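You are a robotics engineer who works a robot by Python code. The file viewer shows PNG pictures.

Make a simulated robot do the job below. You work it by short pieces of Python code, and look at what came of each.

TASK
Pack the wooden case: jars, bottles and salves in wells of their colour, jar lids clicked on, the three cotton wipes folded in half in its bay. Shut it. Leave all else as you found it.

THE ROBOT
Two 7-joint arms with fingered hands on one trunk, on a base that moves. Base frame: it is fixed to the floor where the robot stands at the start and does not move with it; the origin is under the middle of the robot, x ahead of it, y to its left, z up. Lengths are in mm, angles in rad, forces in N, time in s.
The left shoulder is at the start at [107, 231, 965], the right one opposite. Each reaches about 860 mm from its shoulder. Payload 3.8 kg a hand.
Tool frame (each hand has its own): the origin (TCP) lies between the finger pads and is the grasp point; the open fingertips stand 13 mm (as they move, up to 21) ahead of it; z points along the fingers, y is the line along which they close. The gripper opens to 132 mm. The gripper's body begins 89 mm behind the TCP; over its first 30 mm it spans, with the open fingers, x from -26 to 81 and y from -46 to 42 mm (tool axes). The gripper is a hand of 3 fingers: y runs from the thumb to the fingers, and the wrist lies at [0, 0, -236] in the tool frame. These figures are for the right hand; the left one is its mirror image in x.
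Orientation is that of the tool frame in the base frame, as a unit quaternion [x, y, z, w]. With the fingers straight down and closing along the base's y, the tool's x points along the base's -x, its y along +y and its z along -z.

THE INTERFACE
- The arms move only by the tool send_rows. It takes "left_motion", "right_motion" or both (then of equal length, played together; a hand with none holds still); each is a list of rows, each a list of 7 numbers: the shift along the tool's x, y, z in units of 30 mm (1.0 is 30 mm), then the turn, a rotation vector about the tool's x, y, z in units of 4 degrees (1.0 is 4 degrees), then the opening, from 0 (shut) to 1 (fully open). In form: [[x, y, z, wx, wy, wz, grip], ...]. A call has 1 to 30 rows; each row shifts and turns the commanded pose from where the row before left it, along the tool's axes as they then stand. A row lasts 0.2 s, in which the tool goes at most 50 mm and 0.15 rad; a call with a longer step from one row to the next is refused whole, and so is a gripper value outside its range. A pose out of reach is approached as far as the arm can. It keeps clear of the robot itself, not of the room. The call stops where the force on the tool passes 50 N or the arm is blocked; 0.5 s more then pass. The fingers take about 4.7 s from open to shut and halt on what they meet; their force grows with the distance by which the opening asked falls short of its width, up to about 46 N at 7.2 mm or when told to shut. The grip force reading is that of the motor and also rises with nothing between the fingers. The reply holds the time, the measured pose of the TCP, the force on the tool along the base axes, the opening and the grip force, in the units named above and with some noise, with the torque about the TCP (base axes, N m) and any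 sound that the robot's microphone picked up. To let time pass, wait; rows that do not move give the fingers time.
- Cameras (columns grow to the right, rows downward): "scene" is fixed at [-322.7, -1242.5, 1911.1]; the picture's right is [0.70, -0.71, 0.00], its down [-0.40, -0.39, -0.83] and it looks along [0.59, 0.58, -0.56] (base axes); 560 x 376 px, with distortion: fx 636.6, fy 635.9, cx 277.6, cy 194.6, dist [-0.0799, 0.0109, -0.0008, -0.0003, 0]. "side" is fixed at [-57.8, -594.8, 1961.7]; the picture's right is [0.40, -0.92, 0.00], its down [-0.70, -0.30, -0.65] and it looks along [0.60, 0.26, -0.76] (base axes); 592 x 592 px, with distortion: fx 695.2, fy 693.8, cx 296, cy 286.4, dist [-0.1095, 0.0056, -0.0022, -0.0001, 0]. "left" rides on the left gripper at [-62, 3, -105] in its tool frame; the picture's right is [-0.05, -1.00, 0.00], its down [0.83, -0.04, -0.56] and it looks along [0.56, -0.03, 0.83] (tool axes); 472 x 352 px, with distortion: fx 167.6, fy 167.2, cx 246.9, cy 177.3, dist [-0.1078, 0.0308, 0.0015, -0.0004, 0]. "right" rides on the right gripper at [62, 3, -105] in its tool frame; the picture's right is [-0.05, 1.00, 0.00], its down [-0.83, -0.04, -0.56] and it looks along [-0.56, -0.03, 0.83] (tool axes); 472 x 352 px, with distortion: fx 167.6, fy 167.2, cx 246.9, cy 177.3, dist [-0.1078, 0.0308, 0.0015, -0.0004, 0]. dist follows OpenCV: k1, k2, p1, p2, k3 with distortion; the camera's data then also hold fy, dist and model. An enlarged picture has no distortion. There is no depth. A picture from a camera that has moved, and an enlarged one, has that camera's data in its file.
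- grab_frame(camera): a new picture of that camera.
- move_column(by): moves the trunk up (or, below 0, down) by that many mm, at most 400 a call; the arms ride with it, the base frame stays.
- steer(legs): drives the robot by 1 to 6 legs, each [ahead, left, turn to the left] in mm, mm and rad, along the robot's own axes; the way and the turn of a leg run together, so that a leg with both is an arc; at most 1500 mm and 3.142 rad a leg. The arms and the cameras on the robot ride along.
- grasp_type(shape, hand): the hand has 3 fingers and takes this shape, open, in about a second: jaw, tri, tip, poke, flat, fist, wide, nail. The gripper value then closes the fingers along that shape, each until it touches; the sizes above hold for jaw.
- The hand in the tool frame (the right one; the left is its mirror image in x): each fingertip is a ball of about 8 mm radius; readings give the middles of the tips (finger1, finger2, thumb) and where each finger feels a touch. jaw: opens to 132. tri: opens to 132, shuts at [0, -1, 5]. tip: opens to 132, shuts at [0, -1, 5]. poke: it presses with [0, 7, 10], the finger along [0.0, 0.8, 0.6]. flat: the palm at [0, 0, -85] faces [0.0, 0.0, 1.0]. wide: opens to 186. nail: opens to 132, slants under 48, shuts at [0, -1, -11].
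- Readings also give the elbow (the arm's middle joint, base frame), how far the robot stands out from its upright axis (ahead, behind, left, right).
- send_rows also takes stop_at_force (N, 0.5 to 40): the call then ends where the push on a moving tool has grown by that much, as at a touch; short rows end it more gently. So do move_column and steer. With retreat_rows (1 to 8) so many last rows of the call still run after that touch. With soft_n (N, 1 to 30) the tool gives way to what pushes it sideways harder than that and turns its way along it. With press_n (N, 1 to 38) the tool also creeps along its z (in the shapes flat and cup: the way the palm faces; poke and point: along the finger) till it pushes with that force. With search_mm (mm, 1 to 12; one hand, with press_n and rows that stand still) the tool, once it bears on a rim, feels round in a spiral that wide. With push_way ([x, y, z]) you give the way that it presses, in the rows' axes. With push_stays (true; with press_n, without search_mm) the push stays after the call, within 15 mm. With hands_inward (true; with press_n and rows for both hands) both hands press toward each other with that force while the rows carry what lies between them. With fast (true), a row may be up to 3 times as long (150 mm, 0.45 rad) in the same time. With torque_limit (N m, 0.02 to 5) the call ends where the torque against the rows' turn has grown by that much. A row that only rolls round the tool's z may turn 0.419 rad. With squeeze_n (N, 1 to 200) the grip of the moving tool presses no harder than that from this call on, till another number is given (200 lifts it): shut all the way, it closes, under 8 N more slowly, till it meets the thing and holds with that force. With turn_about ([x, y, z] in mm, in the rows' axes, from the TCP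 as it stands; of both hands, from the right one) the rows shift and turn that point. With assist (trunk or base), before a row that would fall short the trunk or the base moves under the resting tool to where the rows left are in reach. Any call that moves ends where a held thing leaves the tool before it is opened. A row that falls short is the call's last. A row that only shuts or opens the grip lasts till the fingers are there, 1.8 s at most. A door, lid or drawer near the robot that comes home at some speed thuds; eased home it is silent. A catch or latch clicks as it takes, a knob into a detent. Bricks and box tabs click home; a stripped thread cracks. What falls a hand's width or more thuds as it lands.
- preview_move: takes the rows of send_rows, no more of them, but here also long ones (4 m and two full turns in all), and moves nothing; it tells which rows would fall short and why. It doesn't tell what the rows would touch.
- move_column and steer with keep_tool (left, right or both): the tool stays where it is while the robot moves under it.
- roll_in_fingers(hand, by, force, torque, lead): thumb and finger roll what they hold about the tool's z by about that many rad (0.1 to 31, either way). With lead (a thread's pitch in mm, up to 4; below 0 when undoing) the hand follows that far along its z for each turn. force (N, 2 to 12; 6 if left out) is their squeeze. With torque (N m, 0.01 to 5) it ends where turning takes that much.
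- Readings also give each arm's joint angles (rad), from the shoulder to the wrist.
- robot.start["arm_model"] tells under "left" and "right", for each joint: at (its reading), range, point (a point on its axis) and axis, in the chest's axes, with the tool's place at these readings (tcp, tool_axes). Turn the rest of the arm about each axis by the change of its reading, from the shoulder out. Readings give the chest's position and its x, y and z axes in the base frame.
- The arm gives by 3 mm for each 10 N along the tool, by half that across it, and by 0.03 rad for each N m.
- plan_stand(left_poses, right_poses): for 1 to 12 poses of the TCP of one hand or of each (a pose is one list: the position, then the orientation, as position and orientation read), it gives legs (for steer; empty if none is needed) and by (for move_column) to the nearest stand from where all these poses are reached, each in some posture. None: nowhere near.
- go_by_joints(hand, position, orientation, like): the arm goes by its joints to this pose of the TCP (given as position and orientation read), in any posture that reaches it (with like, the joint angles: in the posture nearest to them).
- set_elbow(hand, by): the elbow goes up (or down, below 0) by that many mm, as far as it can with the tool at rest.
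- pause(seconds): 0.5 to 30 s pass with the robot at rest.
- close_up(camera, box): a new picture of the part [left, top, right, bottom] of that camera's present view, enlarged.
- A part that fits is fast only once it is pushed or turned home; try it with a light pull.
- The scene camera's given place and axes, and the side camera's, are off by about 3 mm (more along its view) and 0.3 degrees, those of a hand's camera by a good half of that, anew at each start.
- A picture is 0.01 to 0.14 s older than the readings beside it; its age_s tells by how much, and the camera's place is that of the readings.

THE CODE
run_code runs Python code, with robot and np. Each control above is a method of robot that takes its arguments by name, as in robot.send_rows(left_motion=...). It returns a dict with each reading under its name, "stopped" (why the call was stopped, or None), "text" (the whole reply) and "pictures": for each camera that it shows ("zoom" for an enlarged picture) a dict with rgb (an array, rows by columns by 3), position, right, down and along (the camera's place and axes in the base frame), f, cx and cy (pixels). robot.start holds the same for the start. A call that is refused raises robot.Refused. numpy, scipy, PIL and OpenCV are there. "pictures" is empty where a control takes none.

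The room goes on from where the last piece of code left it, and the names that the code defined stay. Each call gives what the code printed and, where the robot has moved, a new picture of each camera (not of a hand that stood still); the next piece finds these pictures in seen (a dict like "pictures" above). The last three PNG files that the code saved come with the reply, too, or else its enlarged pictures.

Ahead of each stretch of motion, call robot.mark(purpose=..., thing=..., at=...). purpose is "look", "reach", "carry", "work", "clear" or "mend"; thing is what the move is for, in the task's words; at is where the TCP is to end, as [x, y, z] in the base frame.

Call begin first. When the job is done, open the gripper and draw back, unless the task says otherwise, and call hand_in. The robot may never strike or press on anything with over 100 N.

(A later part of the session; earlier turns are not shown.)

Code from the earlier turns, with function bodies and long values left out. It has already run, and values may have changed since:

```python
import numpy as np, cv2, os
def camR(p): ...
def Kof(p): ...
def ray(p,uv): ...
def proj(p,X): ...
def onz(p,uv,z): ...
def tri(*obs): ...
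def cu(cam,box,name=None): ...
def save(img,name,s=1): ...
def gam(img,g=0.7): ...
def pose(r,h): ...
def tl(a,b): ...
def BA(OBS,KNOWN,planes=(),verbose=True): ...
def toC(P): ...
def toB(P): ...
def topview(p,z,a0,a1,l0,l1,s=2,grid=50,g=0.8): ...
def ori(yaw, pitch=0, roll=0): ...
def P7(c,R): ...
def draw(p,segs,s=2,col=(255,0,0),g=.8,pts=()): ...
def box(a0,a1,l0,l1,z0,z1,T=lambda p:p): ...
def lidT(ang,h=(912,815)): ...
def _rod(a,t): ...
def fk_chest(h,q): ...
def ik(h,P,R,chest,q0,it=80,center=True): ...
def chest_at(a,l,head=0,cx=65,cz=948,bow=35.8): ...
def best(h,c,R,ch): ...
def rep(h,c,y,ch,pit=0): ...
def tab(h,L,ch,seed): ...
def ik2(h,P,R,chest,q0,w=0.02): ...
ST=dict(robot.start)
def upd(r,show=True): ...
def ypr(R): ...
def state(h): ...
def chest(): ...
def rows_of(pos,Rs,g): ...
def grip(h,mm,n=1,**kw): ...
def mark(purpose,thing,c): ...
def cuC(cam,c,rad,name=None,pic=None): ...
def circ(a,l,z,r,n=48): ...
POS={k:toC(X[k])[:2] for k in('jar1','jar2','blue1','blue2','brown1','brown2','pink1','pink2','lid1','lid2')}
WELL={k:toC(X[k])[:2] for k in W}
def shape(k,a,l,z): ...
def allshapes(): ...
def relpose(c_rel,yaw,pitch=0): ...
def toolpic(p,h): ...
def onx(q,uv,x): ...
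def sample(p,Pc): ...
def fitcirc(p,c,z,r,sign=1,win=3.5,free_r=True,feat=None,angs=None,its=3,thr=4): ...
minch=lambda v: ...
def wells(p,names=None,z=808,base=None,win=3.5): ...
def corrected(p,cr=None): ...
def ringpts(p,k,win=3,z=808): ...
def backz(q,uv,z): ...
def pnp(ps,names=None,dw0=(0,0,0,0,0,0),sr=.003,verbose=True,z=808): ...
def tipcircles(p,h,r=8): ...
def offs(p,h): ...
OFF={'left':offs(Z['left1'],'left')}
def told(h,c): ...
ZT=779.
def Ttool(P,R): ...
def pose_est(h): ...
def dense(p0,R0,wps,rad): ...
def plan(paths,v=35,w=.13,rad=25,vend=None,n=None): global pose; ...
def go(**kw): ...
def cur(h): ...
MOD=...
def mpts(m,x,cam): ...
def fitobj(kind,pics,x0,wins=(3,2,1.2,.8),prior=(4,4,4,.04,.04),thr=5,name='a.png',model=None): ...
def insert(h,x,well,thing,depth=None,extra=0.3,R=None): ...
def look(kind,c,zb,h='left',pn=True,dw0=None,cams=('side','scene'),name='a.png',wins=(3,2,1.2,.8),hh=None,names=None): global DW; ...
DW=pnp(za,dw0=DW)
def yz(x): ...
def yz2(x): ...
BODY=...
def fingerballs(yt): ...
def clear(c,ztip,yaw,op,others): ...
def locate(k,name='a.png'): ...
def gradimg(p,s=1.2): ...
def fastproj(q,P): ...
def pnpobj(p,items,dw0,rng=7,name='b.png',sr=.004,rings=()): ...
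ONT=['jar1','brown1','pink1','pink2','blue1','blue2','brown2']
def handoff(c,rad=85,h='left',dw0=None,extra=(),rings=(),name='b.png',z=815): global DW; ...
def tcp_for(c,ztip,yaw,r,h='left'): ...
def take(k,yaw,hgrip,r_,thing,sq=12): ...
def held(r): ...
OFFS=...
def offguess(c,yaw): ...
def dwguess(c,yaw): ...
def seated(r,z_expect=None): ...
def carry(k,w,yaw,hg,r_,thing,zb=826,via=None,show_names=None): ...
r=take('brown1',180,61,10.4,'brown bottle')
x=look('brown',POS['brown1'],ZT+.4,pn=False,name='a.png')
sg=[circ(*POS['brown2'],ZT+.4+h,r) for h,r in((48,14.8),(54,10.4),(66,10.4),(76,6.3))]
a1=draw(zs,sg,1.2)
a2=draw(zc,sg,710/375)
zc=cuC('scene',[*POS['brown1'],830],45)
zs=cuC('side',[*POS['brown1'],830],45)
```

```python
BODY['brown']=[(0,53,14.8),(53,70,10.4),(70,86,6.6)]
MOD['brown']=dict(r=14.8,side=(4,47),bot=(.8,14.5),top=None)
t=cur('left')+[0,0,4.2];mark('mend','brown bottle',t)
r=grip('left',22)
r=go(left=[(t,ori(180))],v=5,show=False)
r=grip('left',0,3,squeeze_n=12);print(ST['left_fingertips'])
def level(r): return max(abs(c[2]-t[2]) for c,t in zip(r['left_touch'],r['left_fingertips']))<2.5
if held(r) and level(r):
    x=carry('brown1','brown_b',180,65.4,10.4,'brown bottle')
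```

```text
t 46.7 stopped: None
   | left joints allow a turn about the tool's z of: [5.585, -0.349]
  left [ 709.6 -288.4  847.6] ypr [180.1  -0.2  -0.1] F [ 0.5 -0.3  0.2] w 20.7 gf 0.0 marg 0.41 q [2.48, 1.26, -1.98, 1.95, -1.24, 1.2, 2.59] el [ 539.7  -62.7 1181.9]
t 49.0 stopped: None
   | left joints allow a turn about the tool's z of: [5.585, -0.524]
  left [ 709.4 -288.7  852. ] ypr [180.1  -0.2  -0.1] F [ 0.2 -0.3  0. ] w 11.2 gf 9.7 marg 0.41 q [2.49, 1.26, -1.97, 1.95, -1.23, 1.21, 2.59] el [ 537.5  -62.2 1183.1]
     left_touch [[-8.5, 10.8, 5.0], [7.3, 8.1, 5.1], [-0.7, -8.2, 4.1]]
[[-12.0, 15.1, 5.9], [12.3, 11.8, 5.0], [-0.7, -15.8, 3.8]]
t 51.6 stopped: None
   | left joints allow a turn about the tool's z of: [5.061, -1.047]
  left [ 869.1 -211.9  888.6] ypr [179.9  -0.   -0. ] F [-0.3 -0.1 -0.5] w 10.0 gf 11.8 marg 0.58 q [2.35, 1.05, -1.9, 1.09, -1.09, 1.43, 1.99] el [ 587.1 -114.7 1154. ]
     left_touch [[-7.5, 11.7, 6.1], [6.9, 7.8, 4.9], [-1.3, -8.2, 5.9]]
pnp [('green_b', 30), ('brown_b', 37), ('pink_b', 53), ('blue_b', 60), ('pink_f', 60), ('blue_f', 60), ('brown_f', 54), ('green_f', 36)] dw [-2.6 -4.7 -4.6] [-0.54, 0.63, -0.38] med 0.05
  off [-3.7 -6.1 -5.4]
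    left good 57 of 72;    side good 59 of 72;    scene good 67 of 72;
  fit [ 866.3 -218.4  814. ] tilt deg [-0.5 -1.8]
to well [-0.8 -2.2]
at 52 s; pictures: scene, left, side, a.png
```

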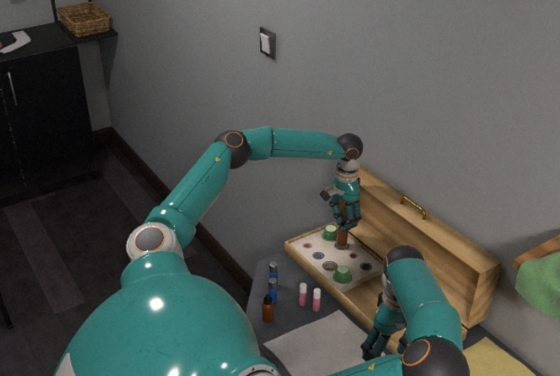

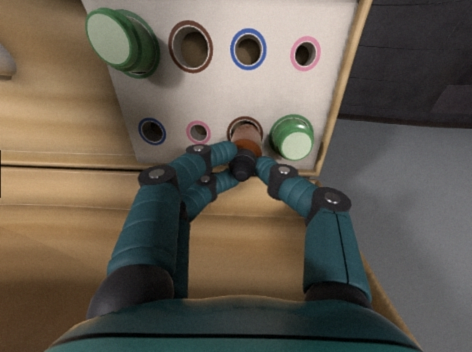

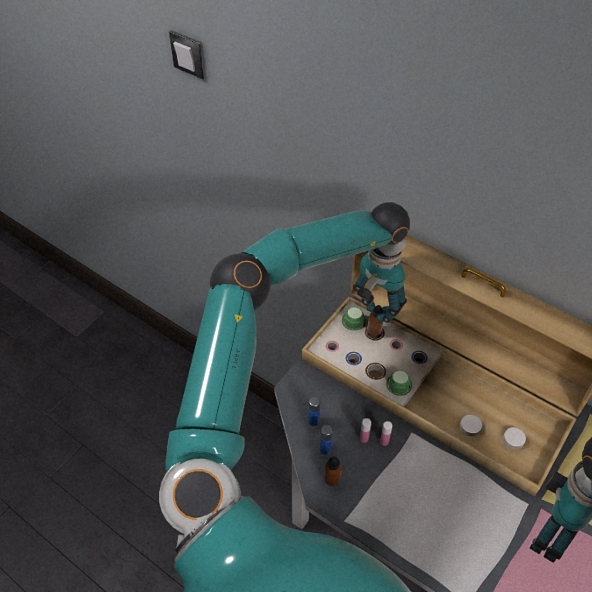

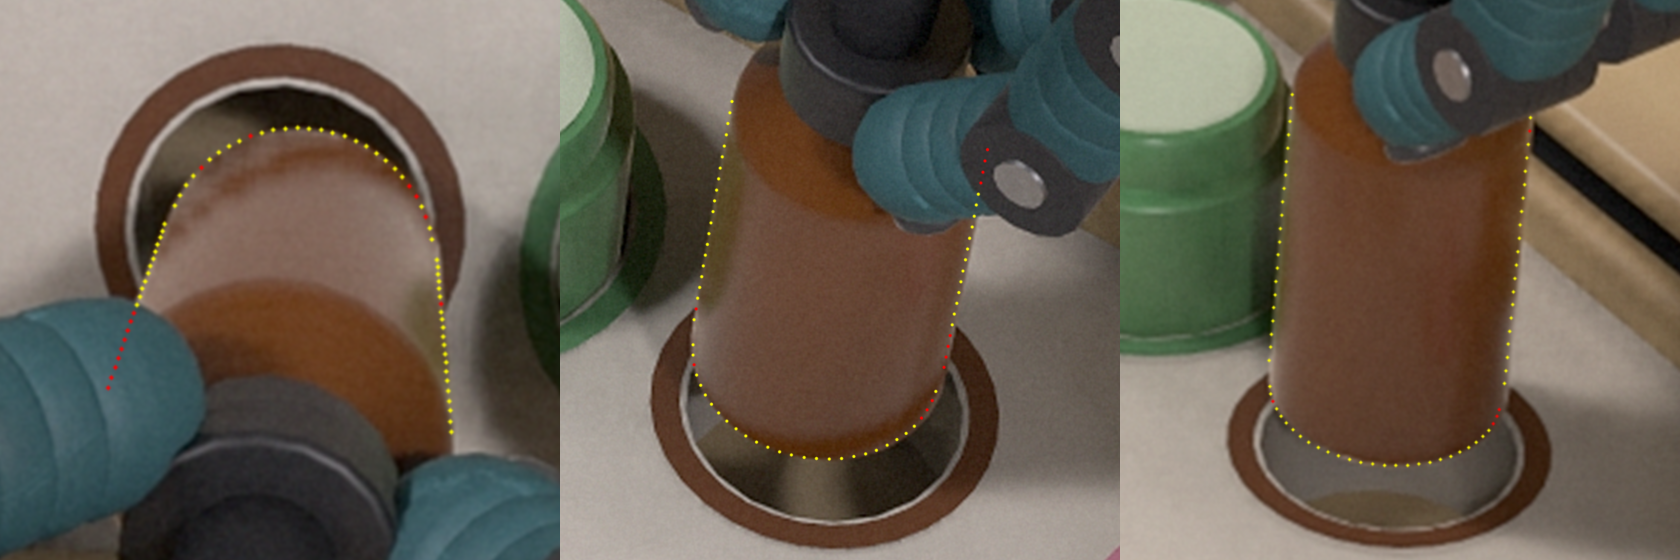

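```python
RINGS=['brown_f','blue_f','pink_f','pink_b','blue_b','green_f']
def leave(thing,op,knext,yaw,hg,r_,nthing,op2,via=None,ztr=900,zh=None):
    p0=cur('left');R0=pose_est('left')[1];mark('clear',thing,[p0[0],p0[1],ztr])
    r=grip('left',op)
    OFF['left']=offguess(POS[knext],yaw);t=tcp_for(POS[knext],ZT+hg,yaw,r_);mark('reach',nthing,t)
    wp=[([p0[0],p0[1],ztr],R0)]+([([*via[:2],ztr],ori(via[2]))] if via else [])+[([t[0],t[1],ztr],ori(yaw)),([t[0],t[1],zh or t[2]+30],None)]
    r=go(left=wp,v=[18]+[32]*(len(wp)-2)+[12],rad=[10]+[30]*(len(wp)-3)+[14],gl=op2,gfrom=1)
    if r['stopped']: return
    zl=handoff(POS[knext]+[25,0],100,dw0=dwguess(POS[knext],yaw),rings=RINGS)
    print('target',tcp_for(POS[knext],ZT+hg,yaw,r_),'now',cur('left'))
r=insert('left',x,WELL['brown_b'],'brown bottle')
if seated(r):
    leave('brown bottle',26,'pink2',140,57,8.3,'pink salve',26,via=[815,-255,175],ztr=902)
```

```text
t 54.0 stopped: None
   | left joints allow a turn about the tool's z of: [5.061, -1.047]
  left [ 868.6 -213.9  862.8] ypr [179.9   0.2   0. ] F [0.8 0.7 4. ] w 10.0 gf 12.0 marg 0.63 q [2.31, 1.05, -1.9, 1.12, -1.1, 1.38, 2.01] el [ 589.6 -112.  1143. ]
     left_touch [[-7.9, 11.0, 6.5], [7.2, 8.3, 5.5], [-1.5, -8.1, 4.7]]
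t 55.7 stopped: None
   | left joints allow a turn about the tool's z of: [5.061, -1.047]
  left [ 868.5 -214.   862.7] ypr [179.9   0.1   0. ] F [ 0.4 -0.2  0.3] w 27.0 gf 0.1 marg 0.63 q [2.31, 1.04, -1.9, 1.12, -1.1, 1.38, 2.01] el [ 589.9 -113.1 1143. ]
t 58.7 stopped: None
   | left joints allow a turn about the tool's z of: [5.061, -1.222]
  left [ 683.4 -357.5  871.8] ypr [140.1  -0.1   0.2] F [ 0.  -0.5  0.1] w 26.9 gf 0.1 marg 0.50 q [2.47, 1.14, -1.81, 2.0, -1.22, 1.27, 2.11] el [ 561.8  -96.9 1186.9]
  pnpobj good 297 of 752 dw [-4.9 -1.8 -3.5] [-0.48, 0.15, -0.33]
  off [-5.4 -2.9 -3.3]
target [ 683.1 -357.9  844. ] now [ 683.6 -357.4  872.9]
at 59 s; pictures: scene, left, side, b.png
```

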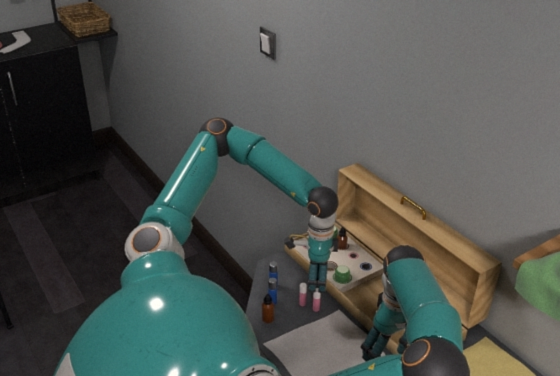

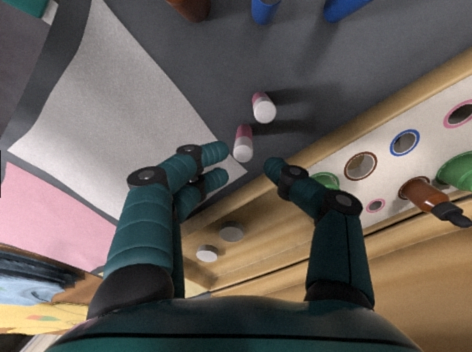

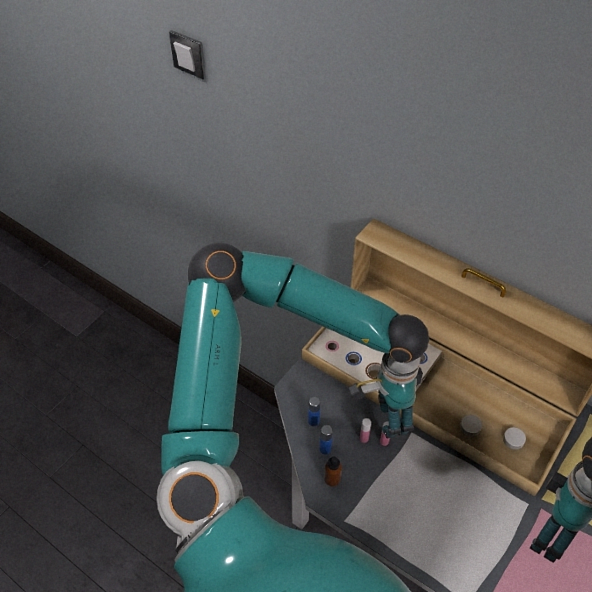

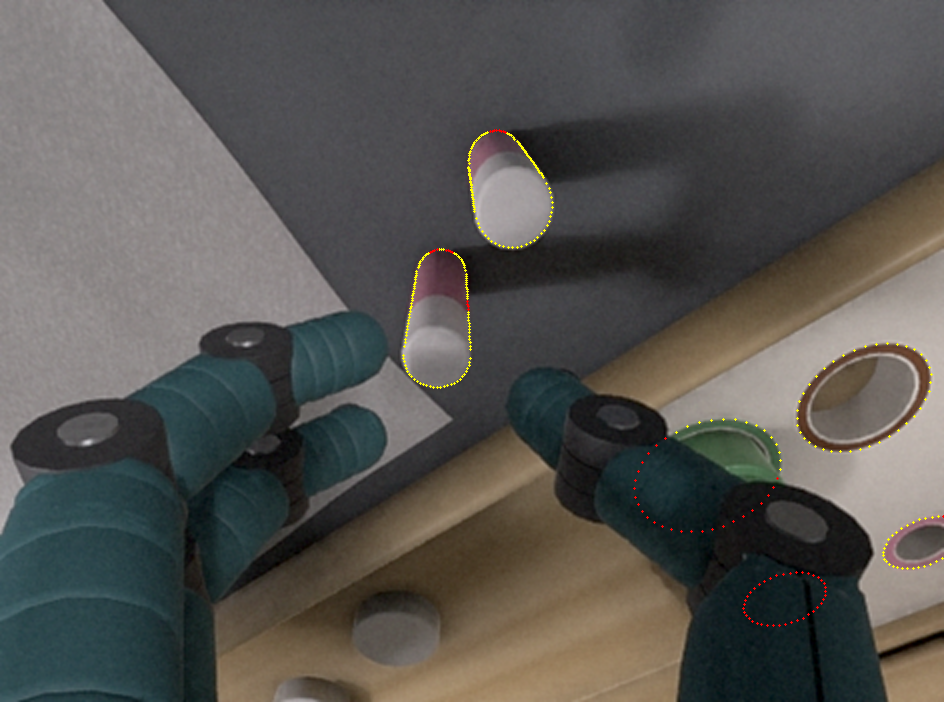

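```python
def held(r): return 'left_touch' in r and all(x is not None for x in r['left_touch']) and r['left_grip_force']>4
OFFS.append((list(POS['pink2']),140,list(OFF['left'])))
r=take('pink2',140,57,8.3,'pink salve',sq=8)
if held(r) and level(r):
    x=carry('pink2','pink_b',155,57,8.3,'pink salve',zb=847)
```

```text
at grip F [ 0.3 -0.4  0. ] None None
t 61.7 stopped: None
   | left joints allow a turn about the tool's z of: [5.061, -0.873]
  left [ 682.9 -357.7  843.1] ypr [140.1  -0.3  -0.2] F [ 0.4 -0.7  0. ] w 8.5 gf 8.6 marg 0.51 q [2.44, 1.12, -1.86, 2.01, -1.26, 1.2, 2.12] el [ 568.4  -99.3 1178. ]
     left_touch [[-7.6, 8.2, 5.2], [6.4, 5.8, 4.9], [-0.1, -6.3, 3.9]]
  tips [[-11.4, 11.8, 5.3], [12.7, 10.2, 4.8], [-0.2, -13.2, 3.0]]
t 65.2 stopped: None
   | left joints allow a turn about the tool's z of: [4.712, -1.396]
  left [ 871.4 -263.7  878.7] ypr [155.2   0.1   0.2] F [-0.1 -0.5 -0.3] w 8.2 gf 8.1 marg 0.57 q [2.31, 0.96, -1.82, 1.1, -1.14, 1.44, 1.67] el [ 601.5 -138.1 1142.9]
     left_touch [[-7.3, 7.1, 5.5], [6.0, 6.0, 5.4], [0.1, -6.5, 4.2]]
pnp [('green_b', 19), ('brown_b', 39), ('pink_b', 41), ('blue_b', 25), ('pink_f', 18), ('blue_f', 47), ('brown_f', 60), ('green_f', 42)] dw [-2.2 -4.2 -5. ] [-0.41, 0.69, -0.36] med 0.04
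  off [-3.6 -5.4 -5.5]
    left good 96 of 118;    side good 87 of 118;    scene good 77 of 118;
  fit [ 868.9 -269.7  812.8] tilt deg [-2.1 -2. ]
to well [-3.4 -3. ]
at 65 s; pictures: scene, left, side, a.png
```

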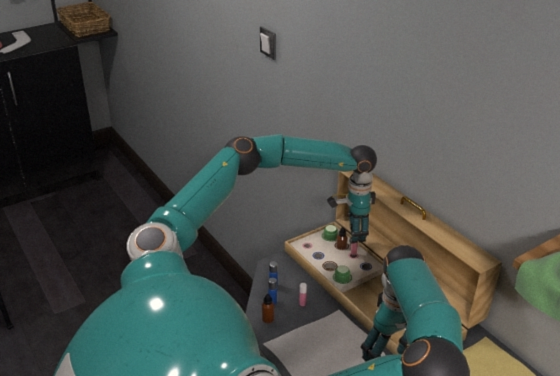

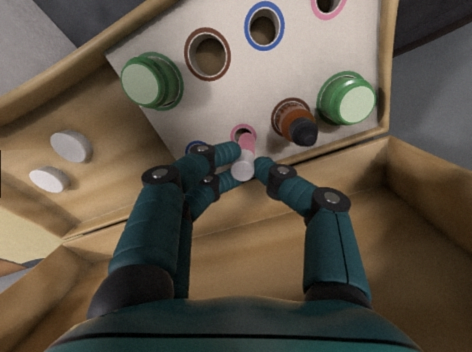

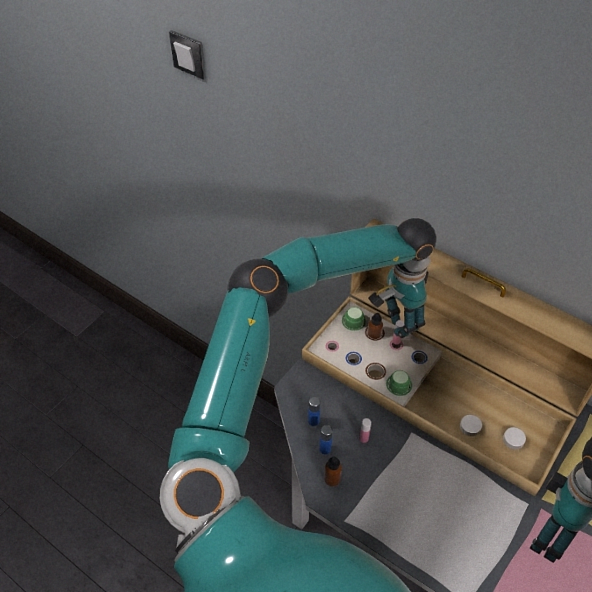

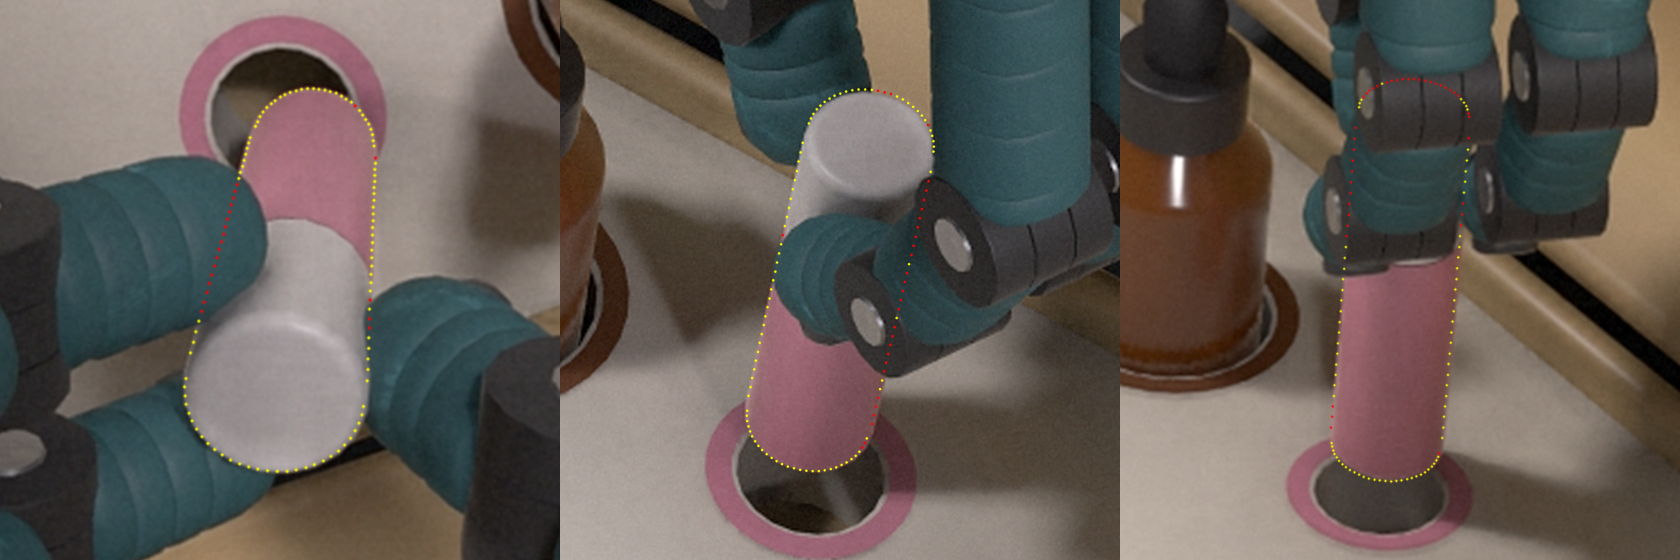

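```python
r=insert('left',x,WELL['pink_b'],'pink salve',extra=0.)
RINGS=['brown_f','blue_f','pink_f','blue_b']
if seated(r):
    leave('pink salve',21,'blue1',195,65,10.3,'blue bottle',30,via=[815,-266,160],ztr=898)
```

```text
t 67.5 stopped: None
   | left joints allow a turn about the tool's z of: [4.712, -1.396]
  left [ 868.3 -266.7  853.6] ypr [155.2   0.3   0.2] F [0.3 0.3 2.7] w 8.3 gf 7.9 marg 0.63 q [2.28, 0.96, -1.82, 1.14, -1.16, 1.38, 1.7] el [ 603.9 -134.5 1133.9]
     left_touch [[-7.7, 8.1, 5.0], [6.9, 5.5, 5.3], [0.2, -7.1, 4.4]]
t 68.6 stopped: None
   | left joints allow a turn about the tool's z of: [4.712, -1.396]
  left [ 868.2 -266.8  852.4] ypr [155.2   0.1   0.2] F [ 0.3 -0.   0. ] w 22.4 gf 0.1 marg 0.63 q [2.27, 0.96, -1.82, 1.14, -1.16, 1.38, 1.7] el [ 603.9 -134.4 1133. ]
t 71.6 stopped: None
   | left joints allow a turn about the tool's z of: [5.76, -0.175]
  left [ 637.  -222.3  880.6] ypr [194.9  -0.1   0.1] F [ 0.  -0.1 -0.1] w 30.6 gf 0.0 marg 0.17 q [2.59, 1.6, -1.99, 2.21, -1.27, 1.34, 2.83] el [ 455.7    6.5 1176. ]
  pnpobj good 348 of 554 dw [-5.1 -4.5 -2.2] [-0.15, 0.01, -0.25]
  off [-5.1 -5.  -2.2]
target [ 638.  -222.2  850.9] now [ 637.7 -222.6  880.9]
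at 72 s; pictures: scene, left, side, b.png
```

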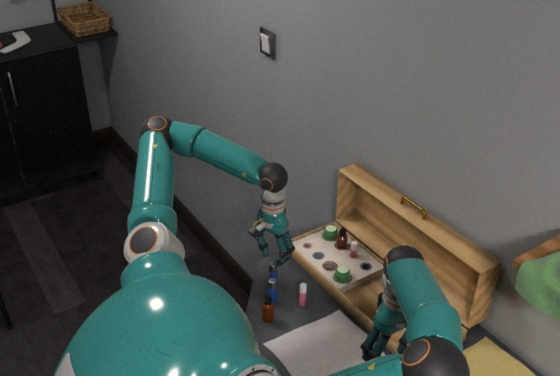

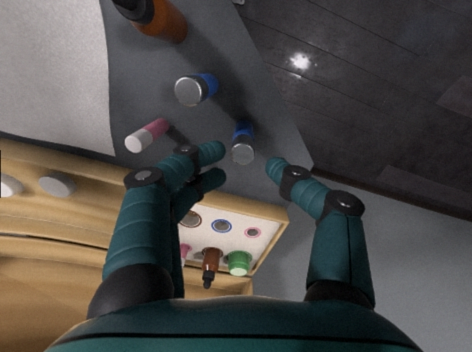

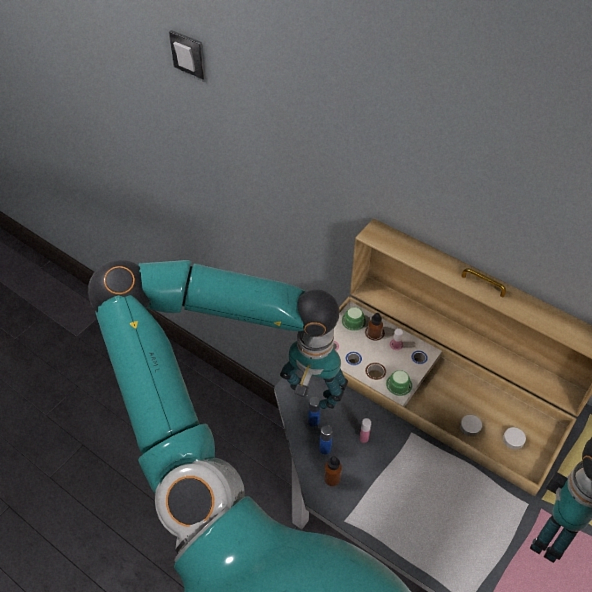

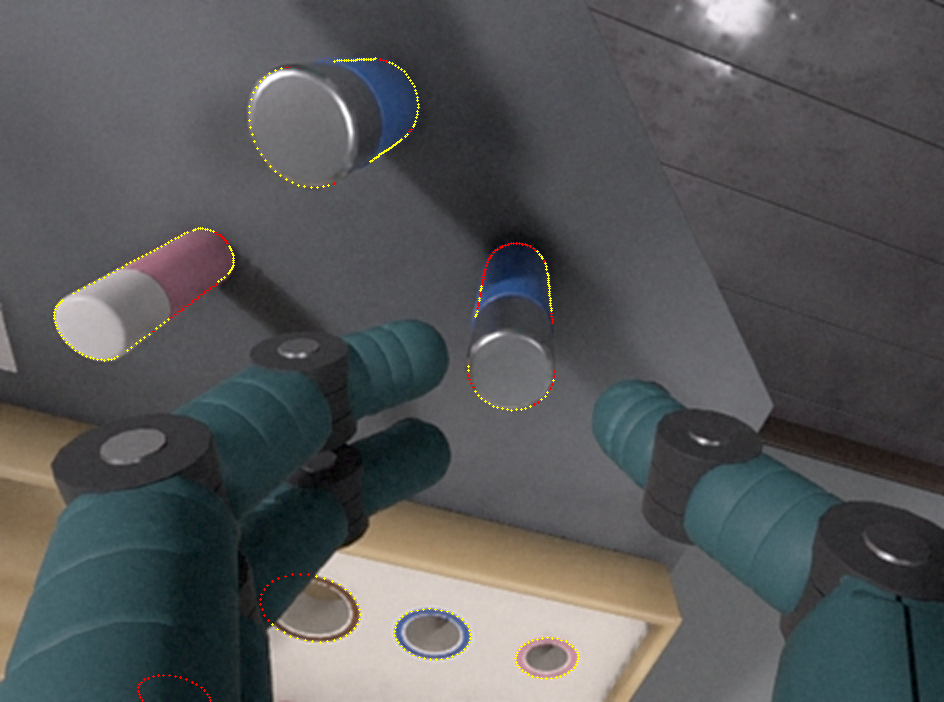

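```python
def carry(k,w,yaw,hg,r_,thing,zb=826,via=None,lean=2.2):
    ONT.remove(k);p0=cur('left');R0=pose_est('left')[1];OFF['left']=offguess(WELL[w],yaw)
    t=tcp_for(WELL[w],813+hg,yaw,r_)+toC(ori(yaw).apply([0,lean,0]));mark('carry',thing,t-[0,0,26]);zc=t[2]+zb-813
    wp=[([p0[0],p0[1],zc],R0)]+([([*via[:2],zc],ori(via[2]))] if via else [])+[([t[0],t[1],zc],ori(yaw)),(t,None)]
    r=go(left=wp,v=[20]+[32]*(len(wp)-2)+[12],rad=[12]+[30]*(len(wp)-3)+[min(18,zb-813)])
    if r['stopped'] or not held(r): print('NOT HELD');return None
    x=look(k[:-1],WELL[w],813,dw0=dwguess(WELL[w],yaw));print('to well',WELL[w]-x[:2]);OFFS.append((list(WELL[w]),yaw,list(OFF['left'])));return x
OFFS.append((list(POS['blue1']),195,list(OFF['left'])))
r=take('blue1',195,65,10.3,'blue bottle',sq=10)
if held(r) and level(r):
    x=carry('blue1','blue_b',180,65,10.3,'blue bottle',zb=846)
```

```text
at grip F [ 0.4 -0.4 -0.2] None None
t 74.7 stopped: None
   | left joints allow a turn about the tool's z of: [5.76, -0.175]
  left [ 638.1 -222.   850.5] ypr [194.8  -0.1   0.2] F [ 0.3 -0.3 -0.2] w 13.4 gf 7.8 marg 0.15 q [2.52, 1.58, -2.0, 2.22, -1.34, 1.27, 2.85] el [ 464.1    5.4 1169.1]
     left_touch [[-6.9, 10.0, 4.6], [6.1, 7.6, 5.4], [-0.5, -8.1, 4.1]]
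  tips [[-11.8, 14.3, 4.8], [12.1, 11.7, 4.2], [0.1, -15.0, 4.2]]
t 78.2 stopped: None
   | left joints allow a turn about the tool's z of: [5.236, -0.873]
  left [ 869.7 -320.7  887.3] ypr [180.1   0.2  -0.3] F [ 0.2 -0.5 -0.4] w 12.8 gf 10.0 marg 0.58 q [2.36, 0.86, -1.84, 1.08, -1.09, 1.43, 2.18] el [ 611.1 -170.9 1150.9]
     left_touch [[-7.6, 10.3, 4.8], [5.8, 8.2, 5.3], [-0.6, -8.6, 3.4]]
pnp [('green_b', 16), ('brown_b', 42), ('pink_b', 41), ('blue_b', 39), ('blue_f', 60), ('brown_f', 60), ('green_f', 60)] dw [-3.7 -4.7 -5.1] [-0.47, 0.7, -0.38] med 0.04
  off [-5.  -5.9 -5.9]
    left good 68 of 102;    side good 85 of 102;    scene good 82 of 102;
  fit [ 864.1 -328.8  812.9] tilt deg [ 0.1 -0.1]
to well [1.4 2. ]
at 78 s; pictures: scene, left, side, a.png
```

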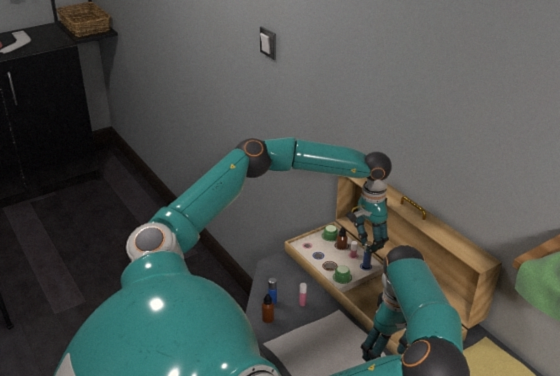

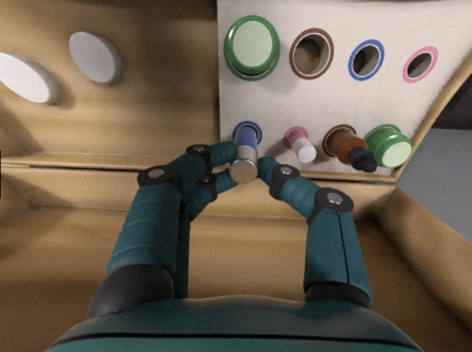

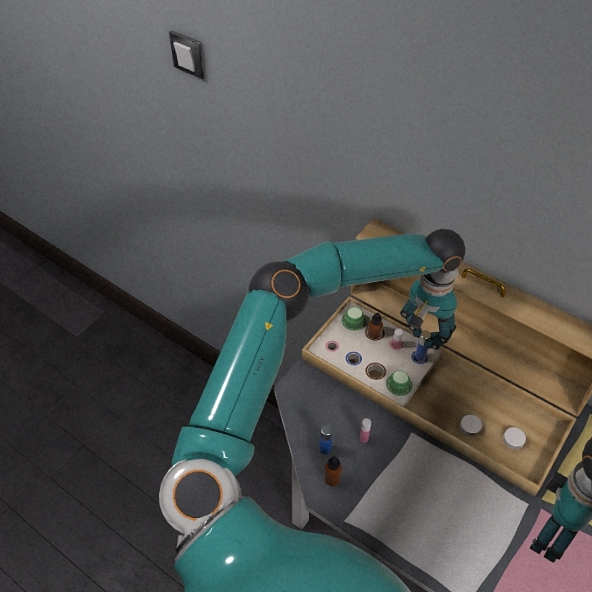

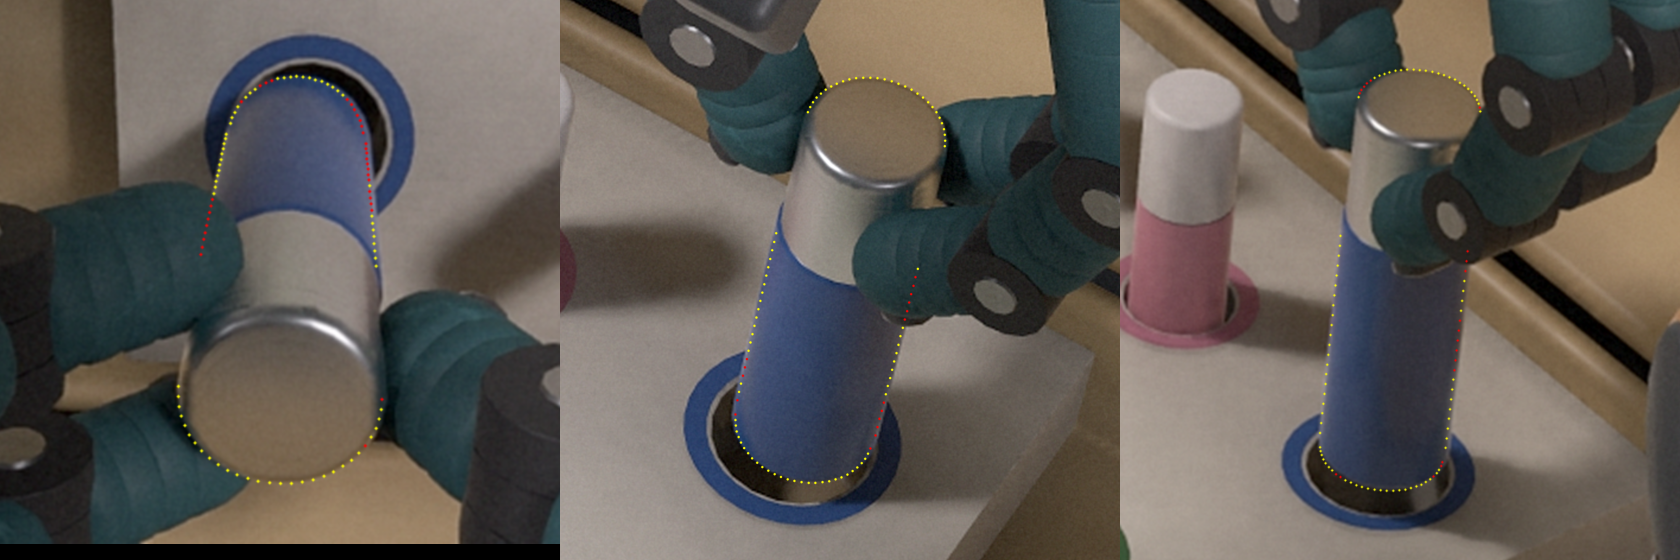

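```python
r=insert('left',x,WELL['blue_b'],'blue bottle',extra=-.2)
RINGS=['brown_f','blue_f','pink_f']
if seated(r):
    leave('blue bottle',26,'blue2',92,65,10.3,'blue bottle',30,via=[820,-314,178],ztr=900)
    sc_={k:(k[:-1],POS[k],ZT) for k in ONT if k!='blue2'};print(clear(POS['blue2'],ZT+65,92,30,sc_))
```

```text
t 80.4 stopped: None
   | left joints allow a turn about the tool's z of: [5.236, -0.873]
  left [ 871.6 -319.   862.7] ypr [180.1   0.2  -0.3] F [ 0.5 -0.2  0.6] w 12.6 gf 9.7 marg 0.62 q [2.32, 0.86, -1.84, 1.09, -1.11, 1.38, 2.18] el [ 613.9 -170.2 1139.8]
     left_touch [[-8.6, 8.6, 4.8], [5.5, 8.1, 5.9], [0.1, -9.2, 4.7]]
t 81.4 stopped: None
   | left joints allow a turn about the tool's z of: [5.236, -0.873]
  left [ 871.4 -318.9  862.3] ypr [180.1   0.2  -0.3] F [ 0.3 -0.2 -0.1] w 25.3 gf 0.0 marg 0.62 q [2.32, 0.86, -1.84, 1.09, -1.11, 1.38, 2.18] el [ 613.8 -170.2 1139. ]
t 85.6 stopped: None
   | left joints allow a turn about the tool's z of: [4.189, -1.745]
  left [ 605.3 -277.8  881.2] ypr [92.2  0.1 -0.2] F [ 0.1 -0.4  0.1] w 30.1 gf 0.1 marg 0.18 q [2.46, 1.51, -1.75, 2.34, -1.27, 1.35, 1.28] el [ 484.7   -8.6 1171.9]
  pnpobj good 103 of 412 dw [-3.2 -2.6 -2.9] [0.08, -0.35, -0.36]
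  off [-3.  -2.5 -3. ]
target [ 603.2 -279.2  851.7] now [ 605.6 -278.   881.5]
(np.float64(12.356252964760772), 'brown2')
at 86 s; pictures: scene, left, side, b.png
```

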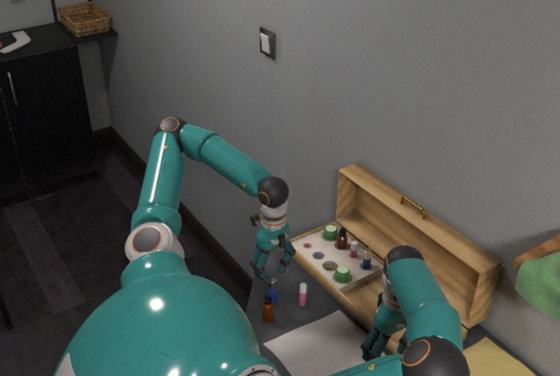

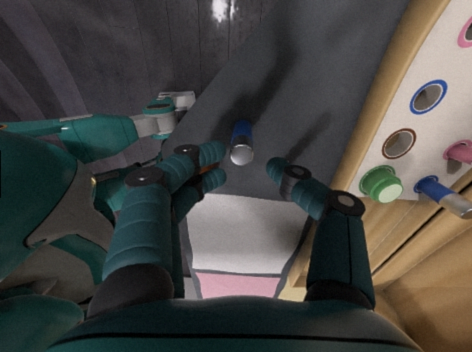

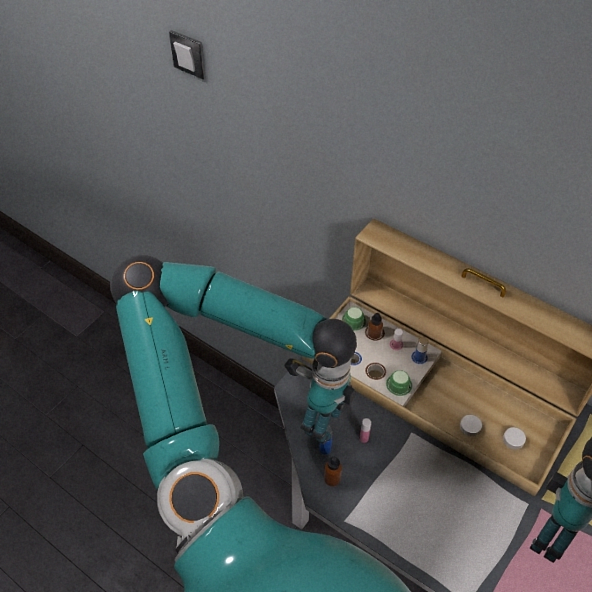

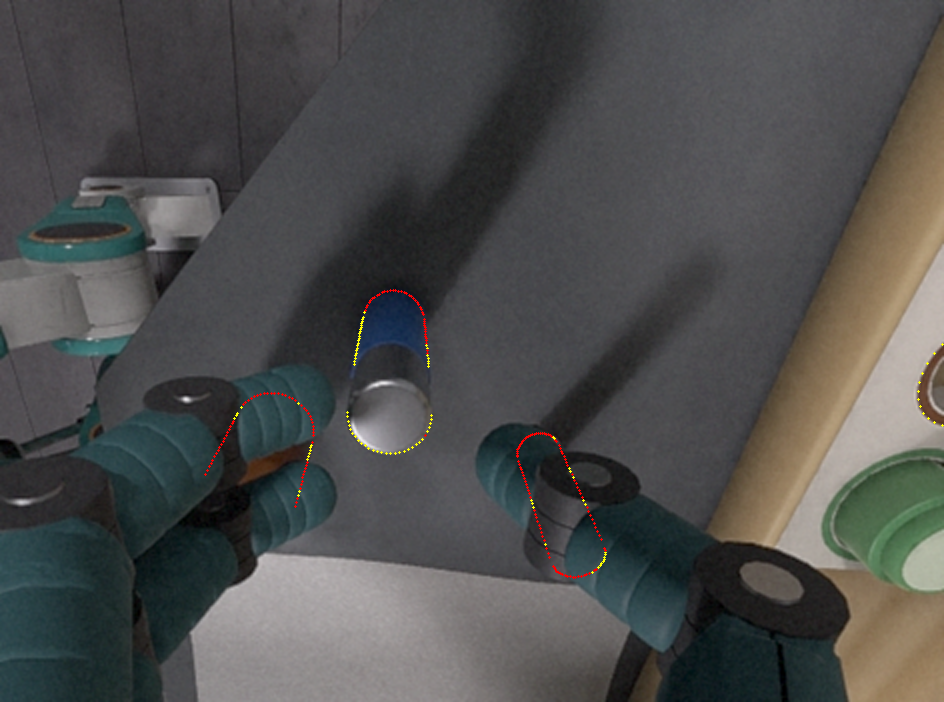

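```python
OFFS.append((list(POS['blue2']),92,list(OFF['left'])))
OFFS.append((list(WELL['blue_f']),92,[-2.5,-4,-4.5]))
r=take('blue2',92,65,10.3,'blue bottle',sq=10)
if held(r) and level(r):
    x=carry('blue2','blue_f',92,65,10.3,'blue bottle',zb=827,lean=1)
```

```text
at grip F [ 0.2 -0.3  0.1] None None
t 88.7 stopped: None
   | left joints allow a turn about the tool's z of: [4.363, -1.745]
  left [ 603.9 -279.4  851.7] ypr [92.2  0.2  0. ] F [ 0.3 -0.2  0.3] w 12.1 gf 7.2 marg 0.15 q [2.39, 1.49, -1.78, 2.36, -1.35, 1.3, 1.32] el [ 494.4  -10.4 1162. ]
     left_touch [[-7.9, 9.2, 5.1], [5.7, 7.5, 4.7], [-0.1, -9.4, 3.5]]
  tips [[-11.7, 12.9, 5.3], [11.9, 11.5, 5.3], [-0.1, -16.2, 3.7]]
t 91.5 stopped: None
   | left joints allow a turn about the tool's z of: [3.665, -2.269]
  left [ 790.6 -217.1  887.6] ypr [92.   0.  -0.2] F [ 0.3 -0.3 -0.3] w 12.1 gf 7.5 marg 0.59 q [2.35, 1.29, -1.79, 1.56, -1.22, 1.42, 0.71] el [ 542.5  -52.8 1158.2]
     left_touch [[-8.2, 8.7, 5.7], [6.9, 8.4, 5.0], [-0.5, -9.1, 4.3]]
pnp [('green_b', 38), ('brown_b', 42), ('pink_b', 27), ('blue_b', 19), ('pink_f', 60), ('blue_f', 49), ('brown_f', 20), ('green_f', 39)] dw [ 0.  -3.2 -3.1] [-0.39, 0.25, -0.4] med 0.06
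  off [-0.9 -4.  -2.7]
    left good 74 of 102;    side good 64 of 102;    scene good 95 of 102;
  fit [ 787.3 -222.3  813.6] tilt deg [0.2 0.4]
to well [-1.9  1.7]
at 91 s; pictures: scene, left, side, a.png
```

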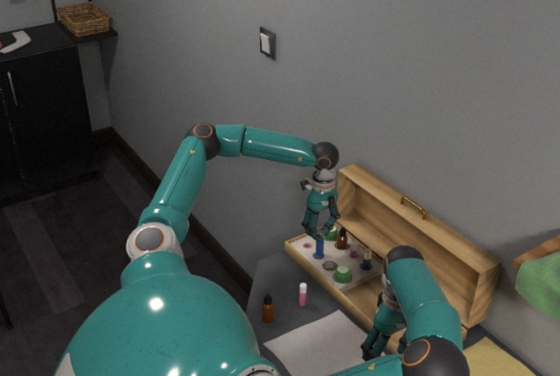

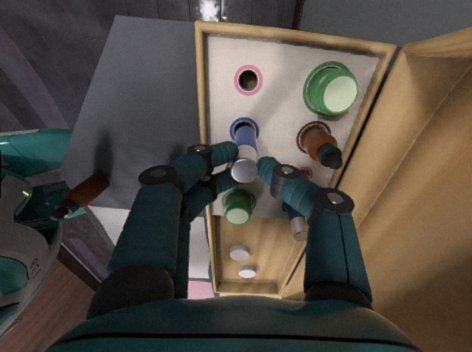

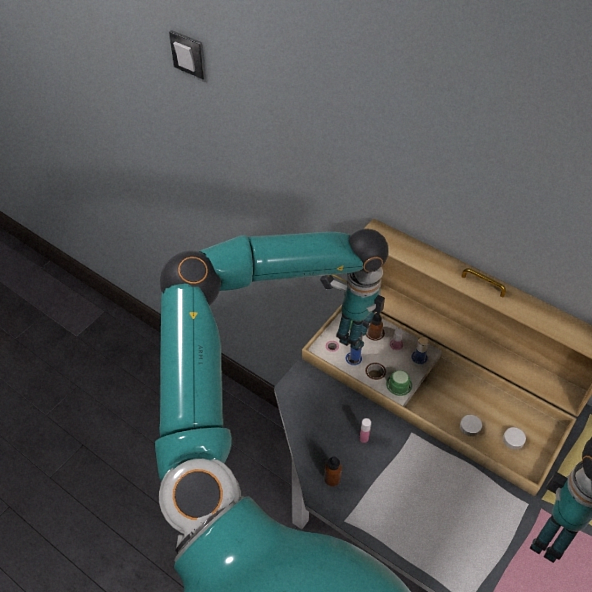

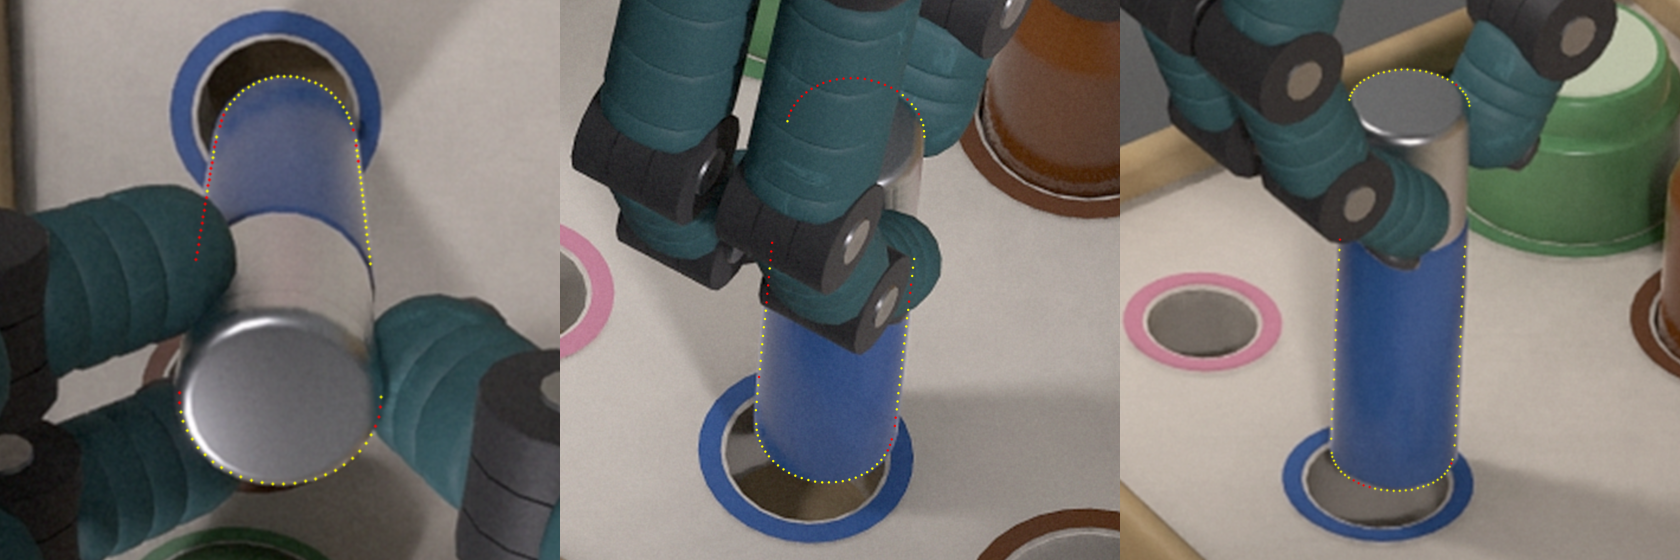

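```python
OFFS.pop(-2)
r=insert('left',x,WELL['blue_f'],'blue bottle',extra=-.2)
p0=cur('left');OFF['left']=offguess(POS['brown2'],92);t=tcp_for(POS['brown2'],ZT+65.4,92,10.4)
rows=go(left=[([p0[0],p0[1],902],ori(92)),([t[0],t[1],902],None),(t,None)],v=[18,32,12],rad=[10,14],preview=True)
```

```text
t 93.7 stopped: None
   | left joints allow a turn about the tool's z of: [3.665, -2.269]
  left [ 788.1 -215.4  861.4] ypr [92.   0.  -0.2] F [-0.  -0.4  1.7] w 12.2 gf 7.2 marg 0.64 q [2.3, 1.29, -1.79, 1.59, -1.24, 1.37, 0.73] el [ 544.   -49.5 1149.1]
     left_touch [[-8.5, 8.8, 4.5], [6.4, 7.4, 4.5], [0.3, -8.6, 3.7]]
16 rows; every row is in reach
left fingertips at the last pose, as now bent (base frame): [[466.0, -423.0, 847.0], [463.0, -447.0, 847.0], [493.0, -441.0, 848.0]]
at 94 s; pictures: scene, left, side
```

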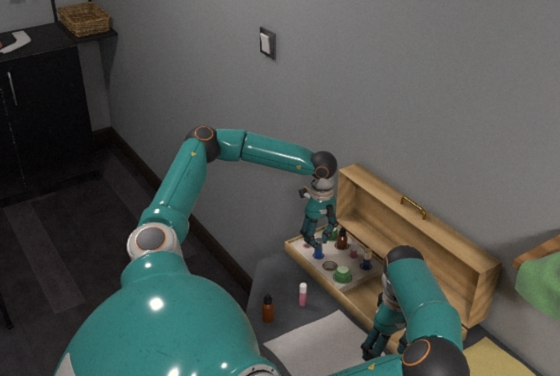

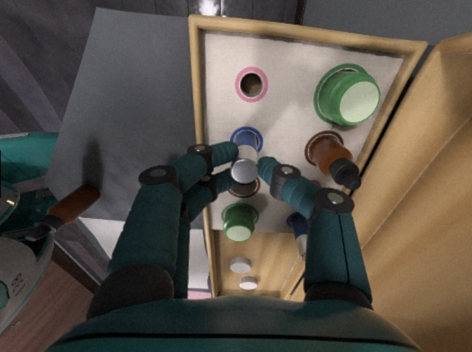

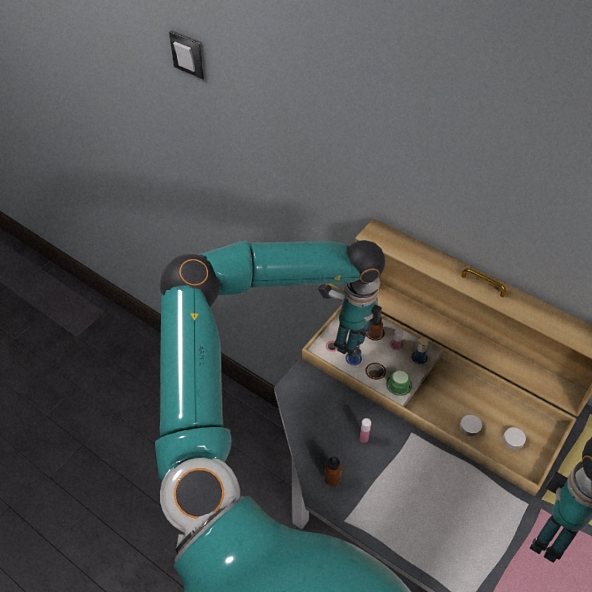

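```python
RINGS=['brown_f','pink_f']
def handoff(c,rad=85,h='left',dw0=None,extra=(),rings=(),name='b.png',z=815):
    global DW
    zl=cuC(h,[*c[:2],z],rad)
    DW=pnpobj(zl,[(k[:-1],np.r_[POS[k],ZT+.4]) for k in ONT]+list(extra),np.array(dw0),rings=rings,name=name,rng=5)
    OFF[h]=offs(zl,h);print('  off',OFF[h]);return zl
MOD['brown']=dict(r=14.8,side=(4,47),bot=(.8,14.5),top=None)
leave('blue bottle',27,'brown2',92,65.4,10.4,'brown bottle',30,ztr=902,zh=886)
zc=cuC('scene',[*POS['brown2'],850],55);zs=cuC('side',[*POS['brown2'],850],55)
P,R=pose(ST,'left');T=Ttool(P+toB(OFF['left']),R)
sg=[T(circ(*t_,8)) for t_ in ST['left_fingertips']]+[circ(*POS['brown2'],ZT+69.5,10.4)]
save(np.hstack([draw(zs,sg,1.2)[:710],draw(zc,sg,710/375)[:710]]),'c.png')
```

```text
t 94.8 stopped: None
   | left joints allow a turn about the tool's z of: [3.665, -2.269]
  left [ 787.8 -215.3  860.9] ypr [92.   0.  -0.2] F [ 0.2 -0.2  0.3] w 25.7 gf 0.0 marg 0.64 q [2.3, 1.29, -1.79, 1.59, -1.24, 1.37, 0.73] el [ 543.7  -49.5 1148.1]
t 97.7 stopped: None
   | left joints allow a turn about the tool's z of: [4.538, -1.571]
  left [ 560.5 -323.5  886.3] ypr [91.7 -0.1  0.2] F [ 0.1 -0.1  0.3] w 27.5 gf 0.0 marg 0.05 q [2.51, 1.39, -1.71, 2.46, -1.23, 1.32, 1.52] el [ 509.3  -36.9 1188.8]
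  pnpobj good 126 of 270 dw [-3.   0.7 -2.2] [-0.38, 0.1, -0.36]
  off [-3.5 -0.1 -1.8]
target [ 561.4 -326.4  850.9] now [ 561.1 -323.7  886.1]
at 98 s; pictures: scene, left, side, b.png, c.png
```

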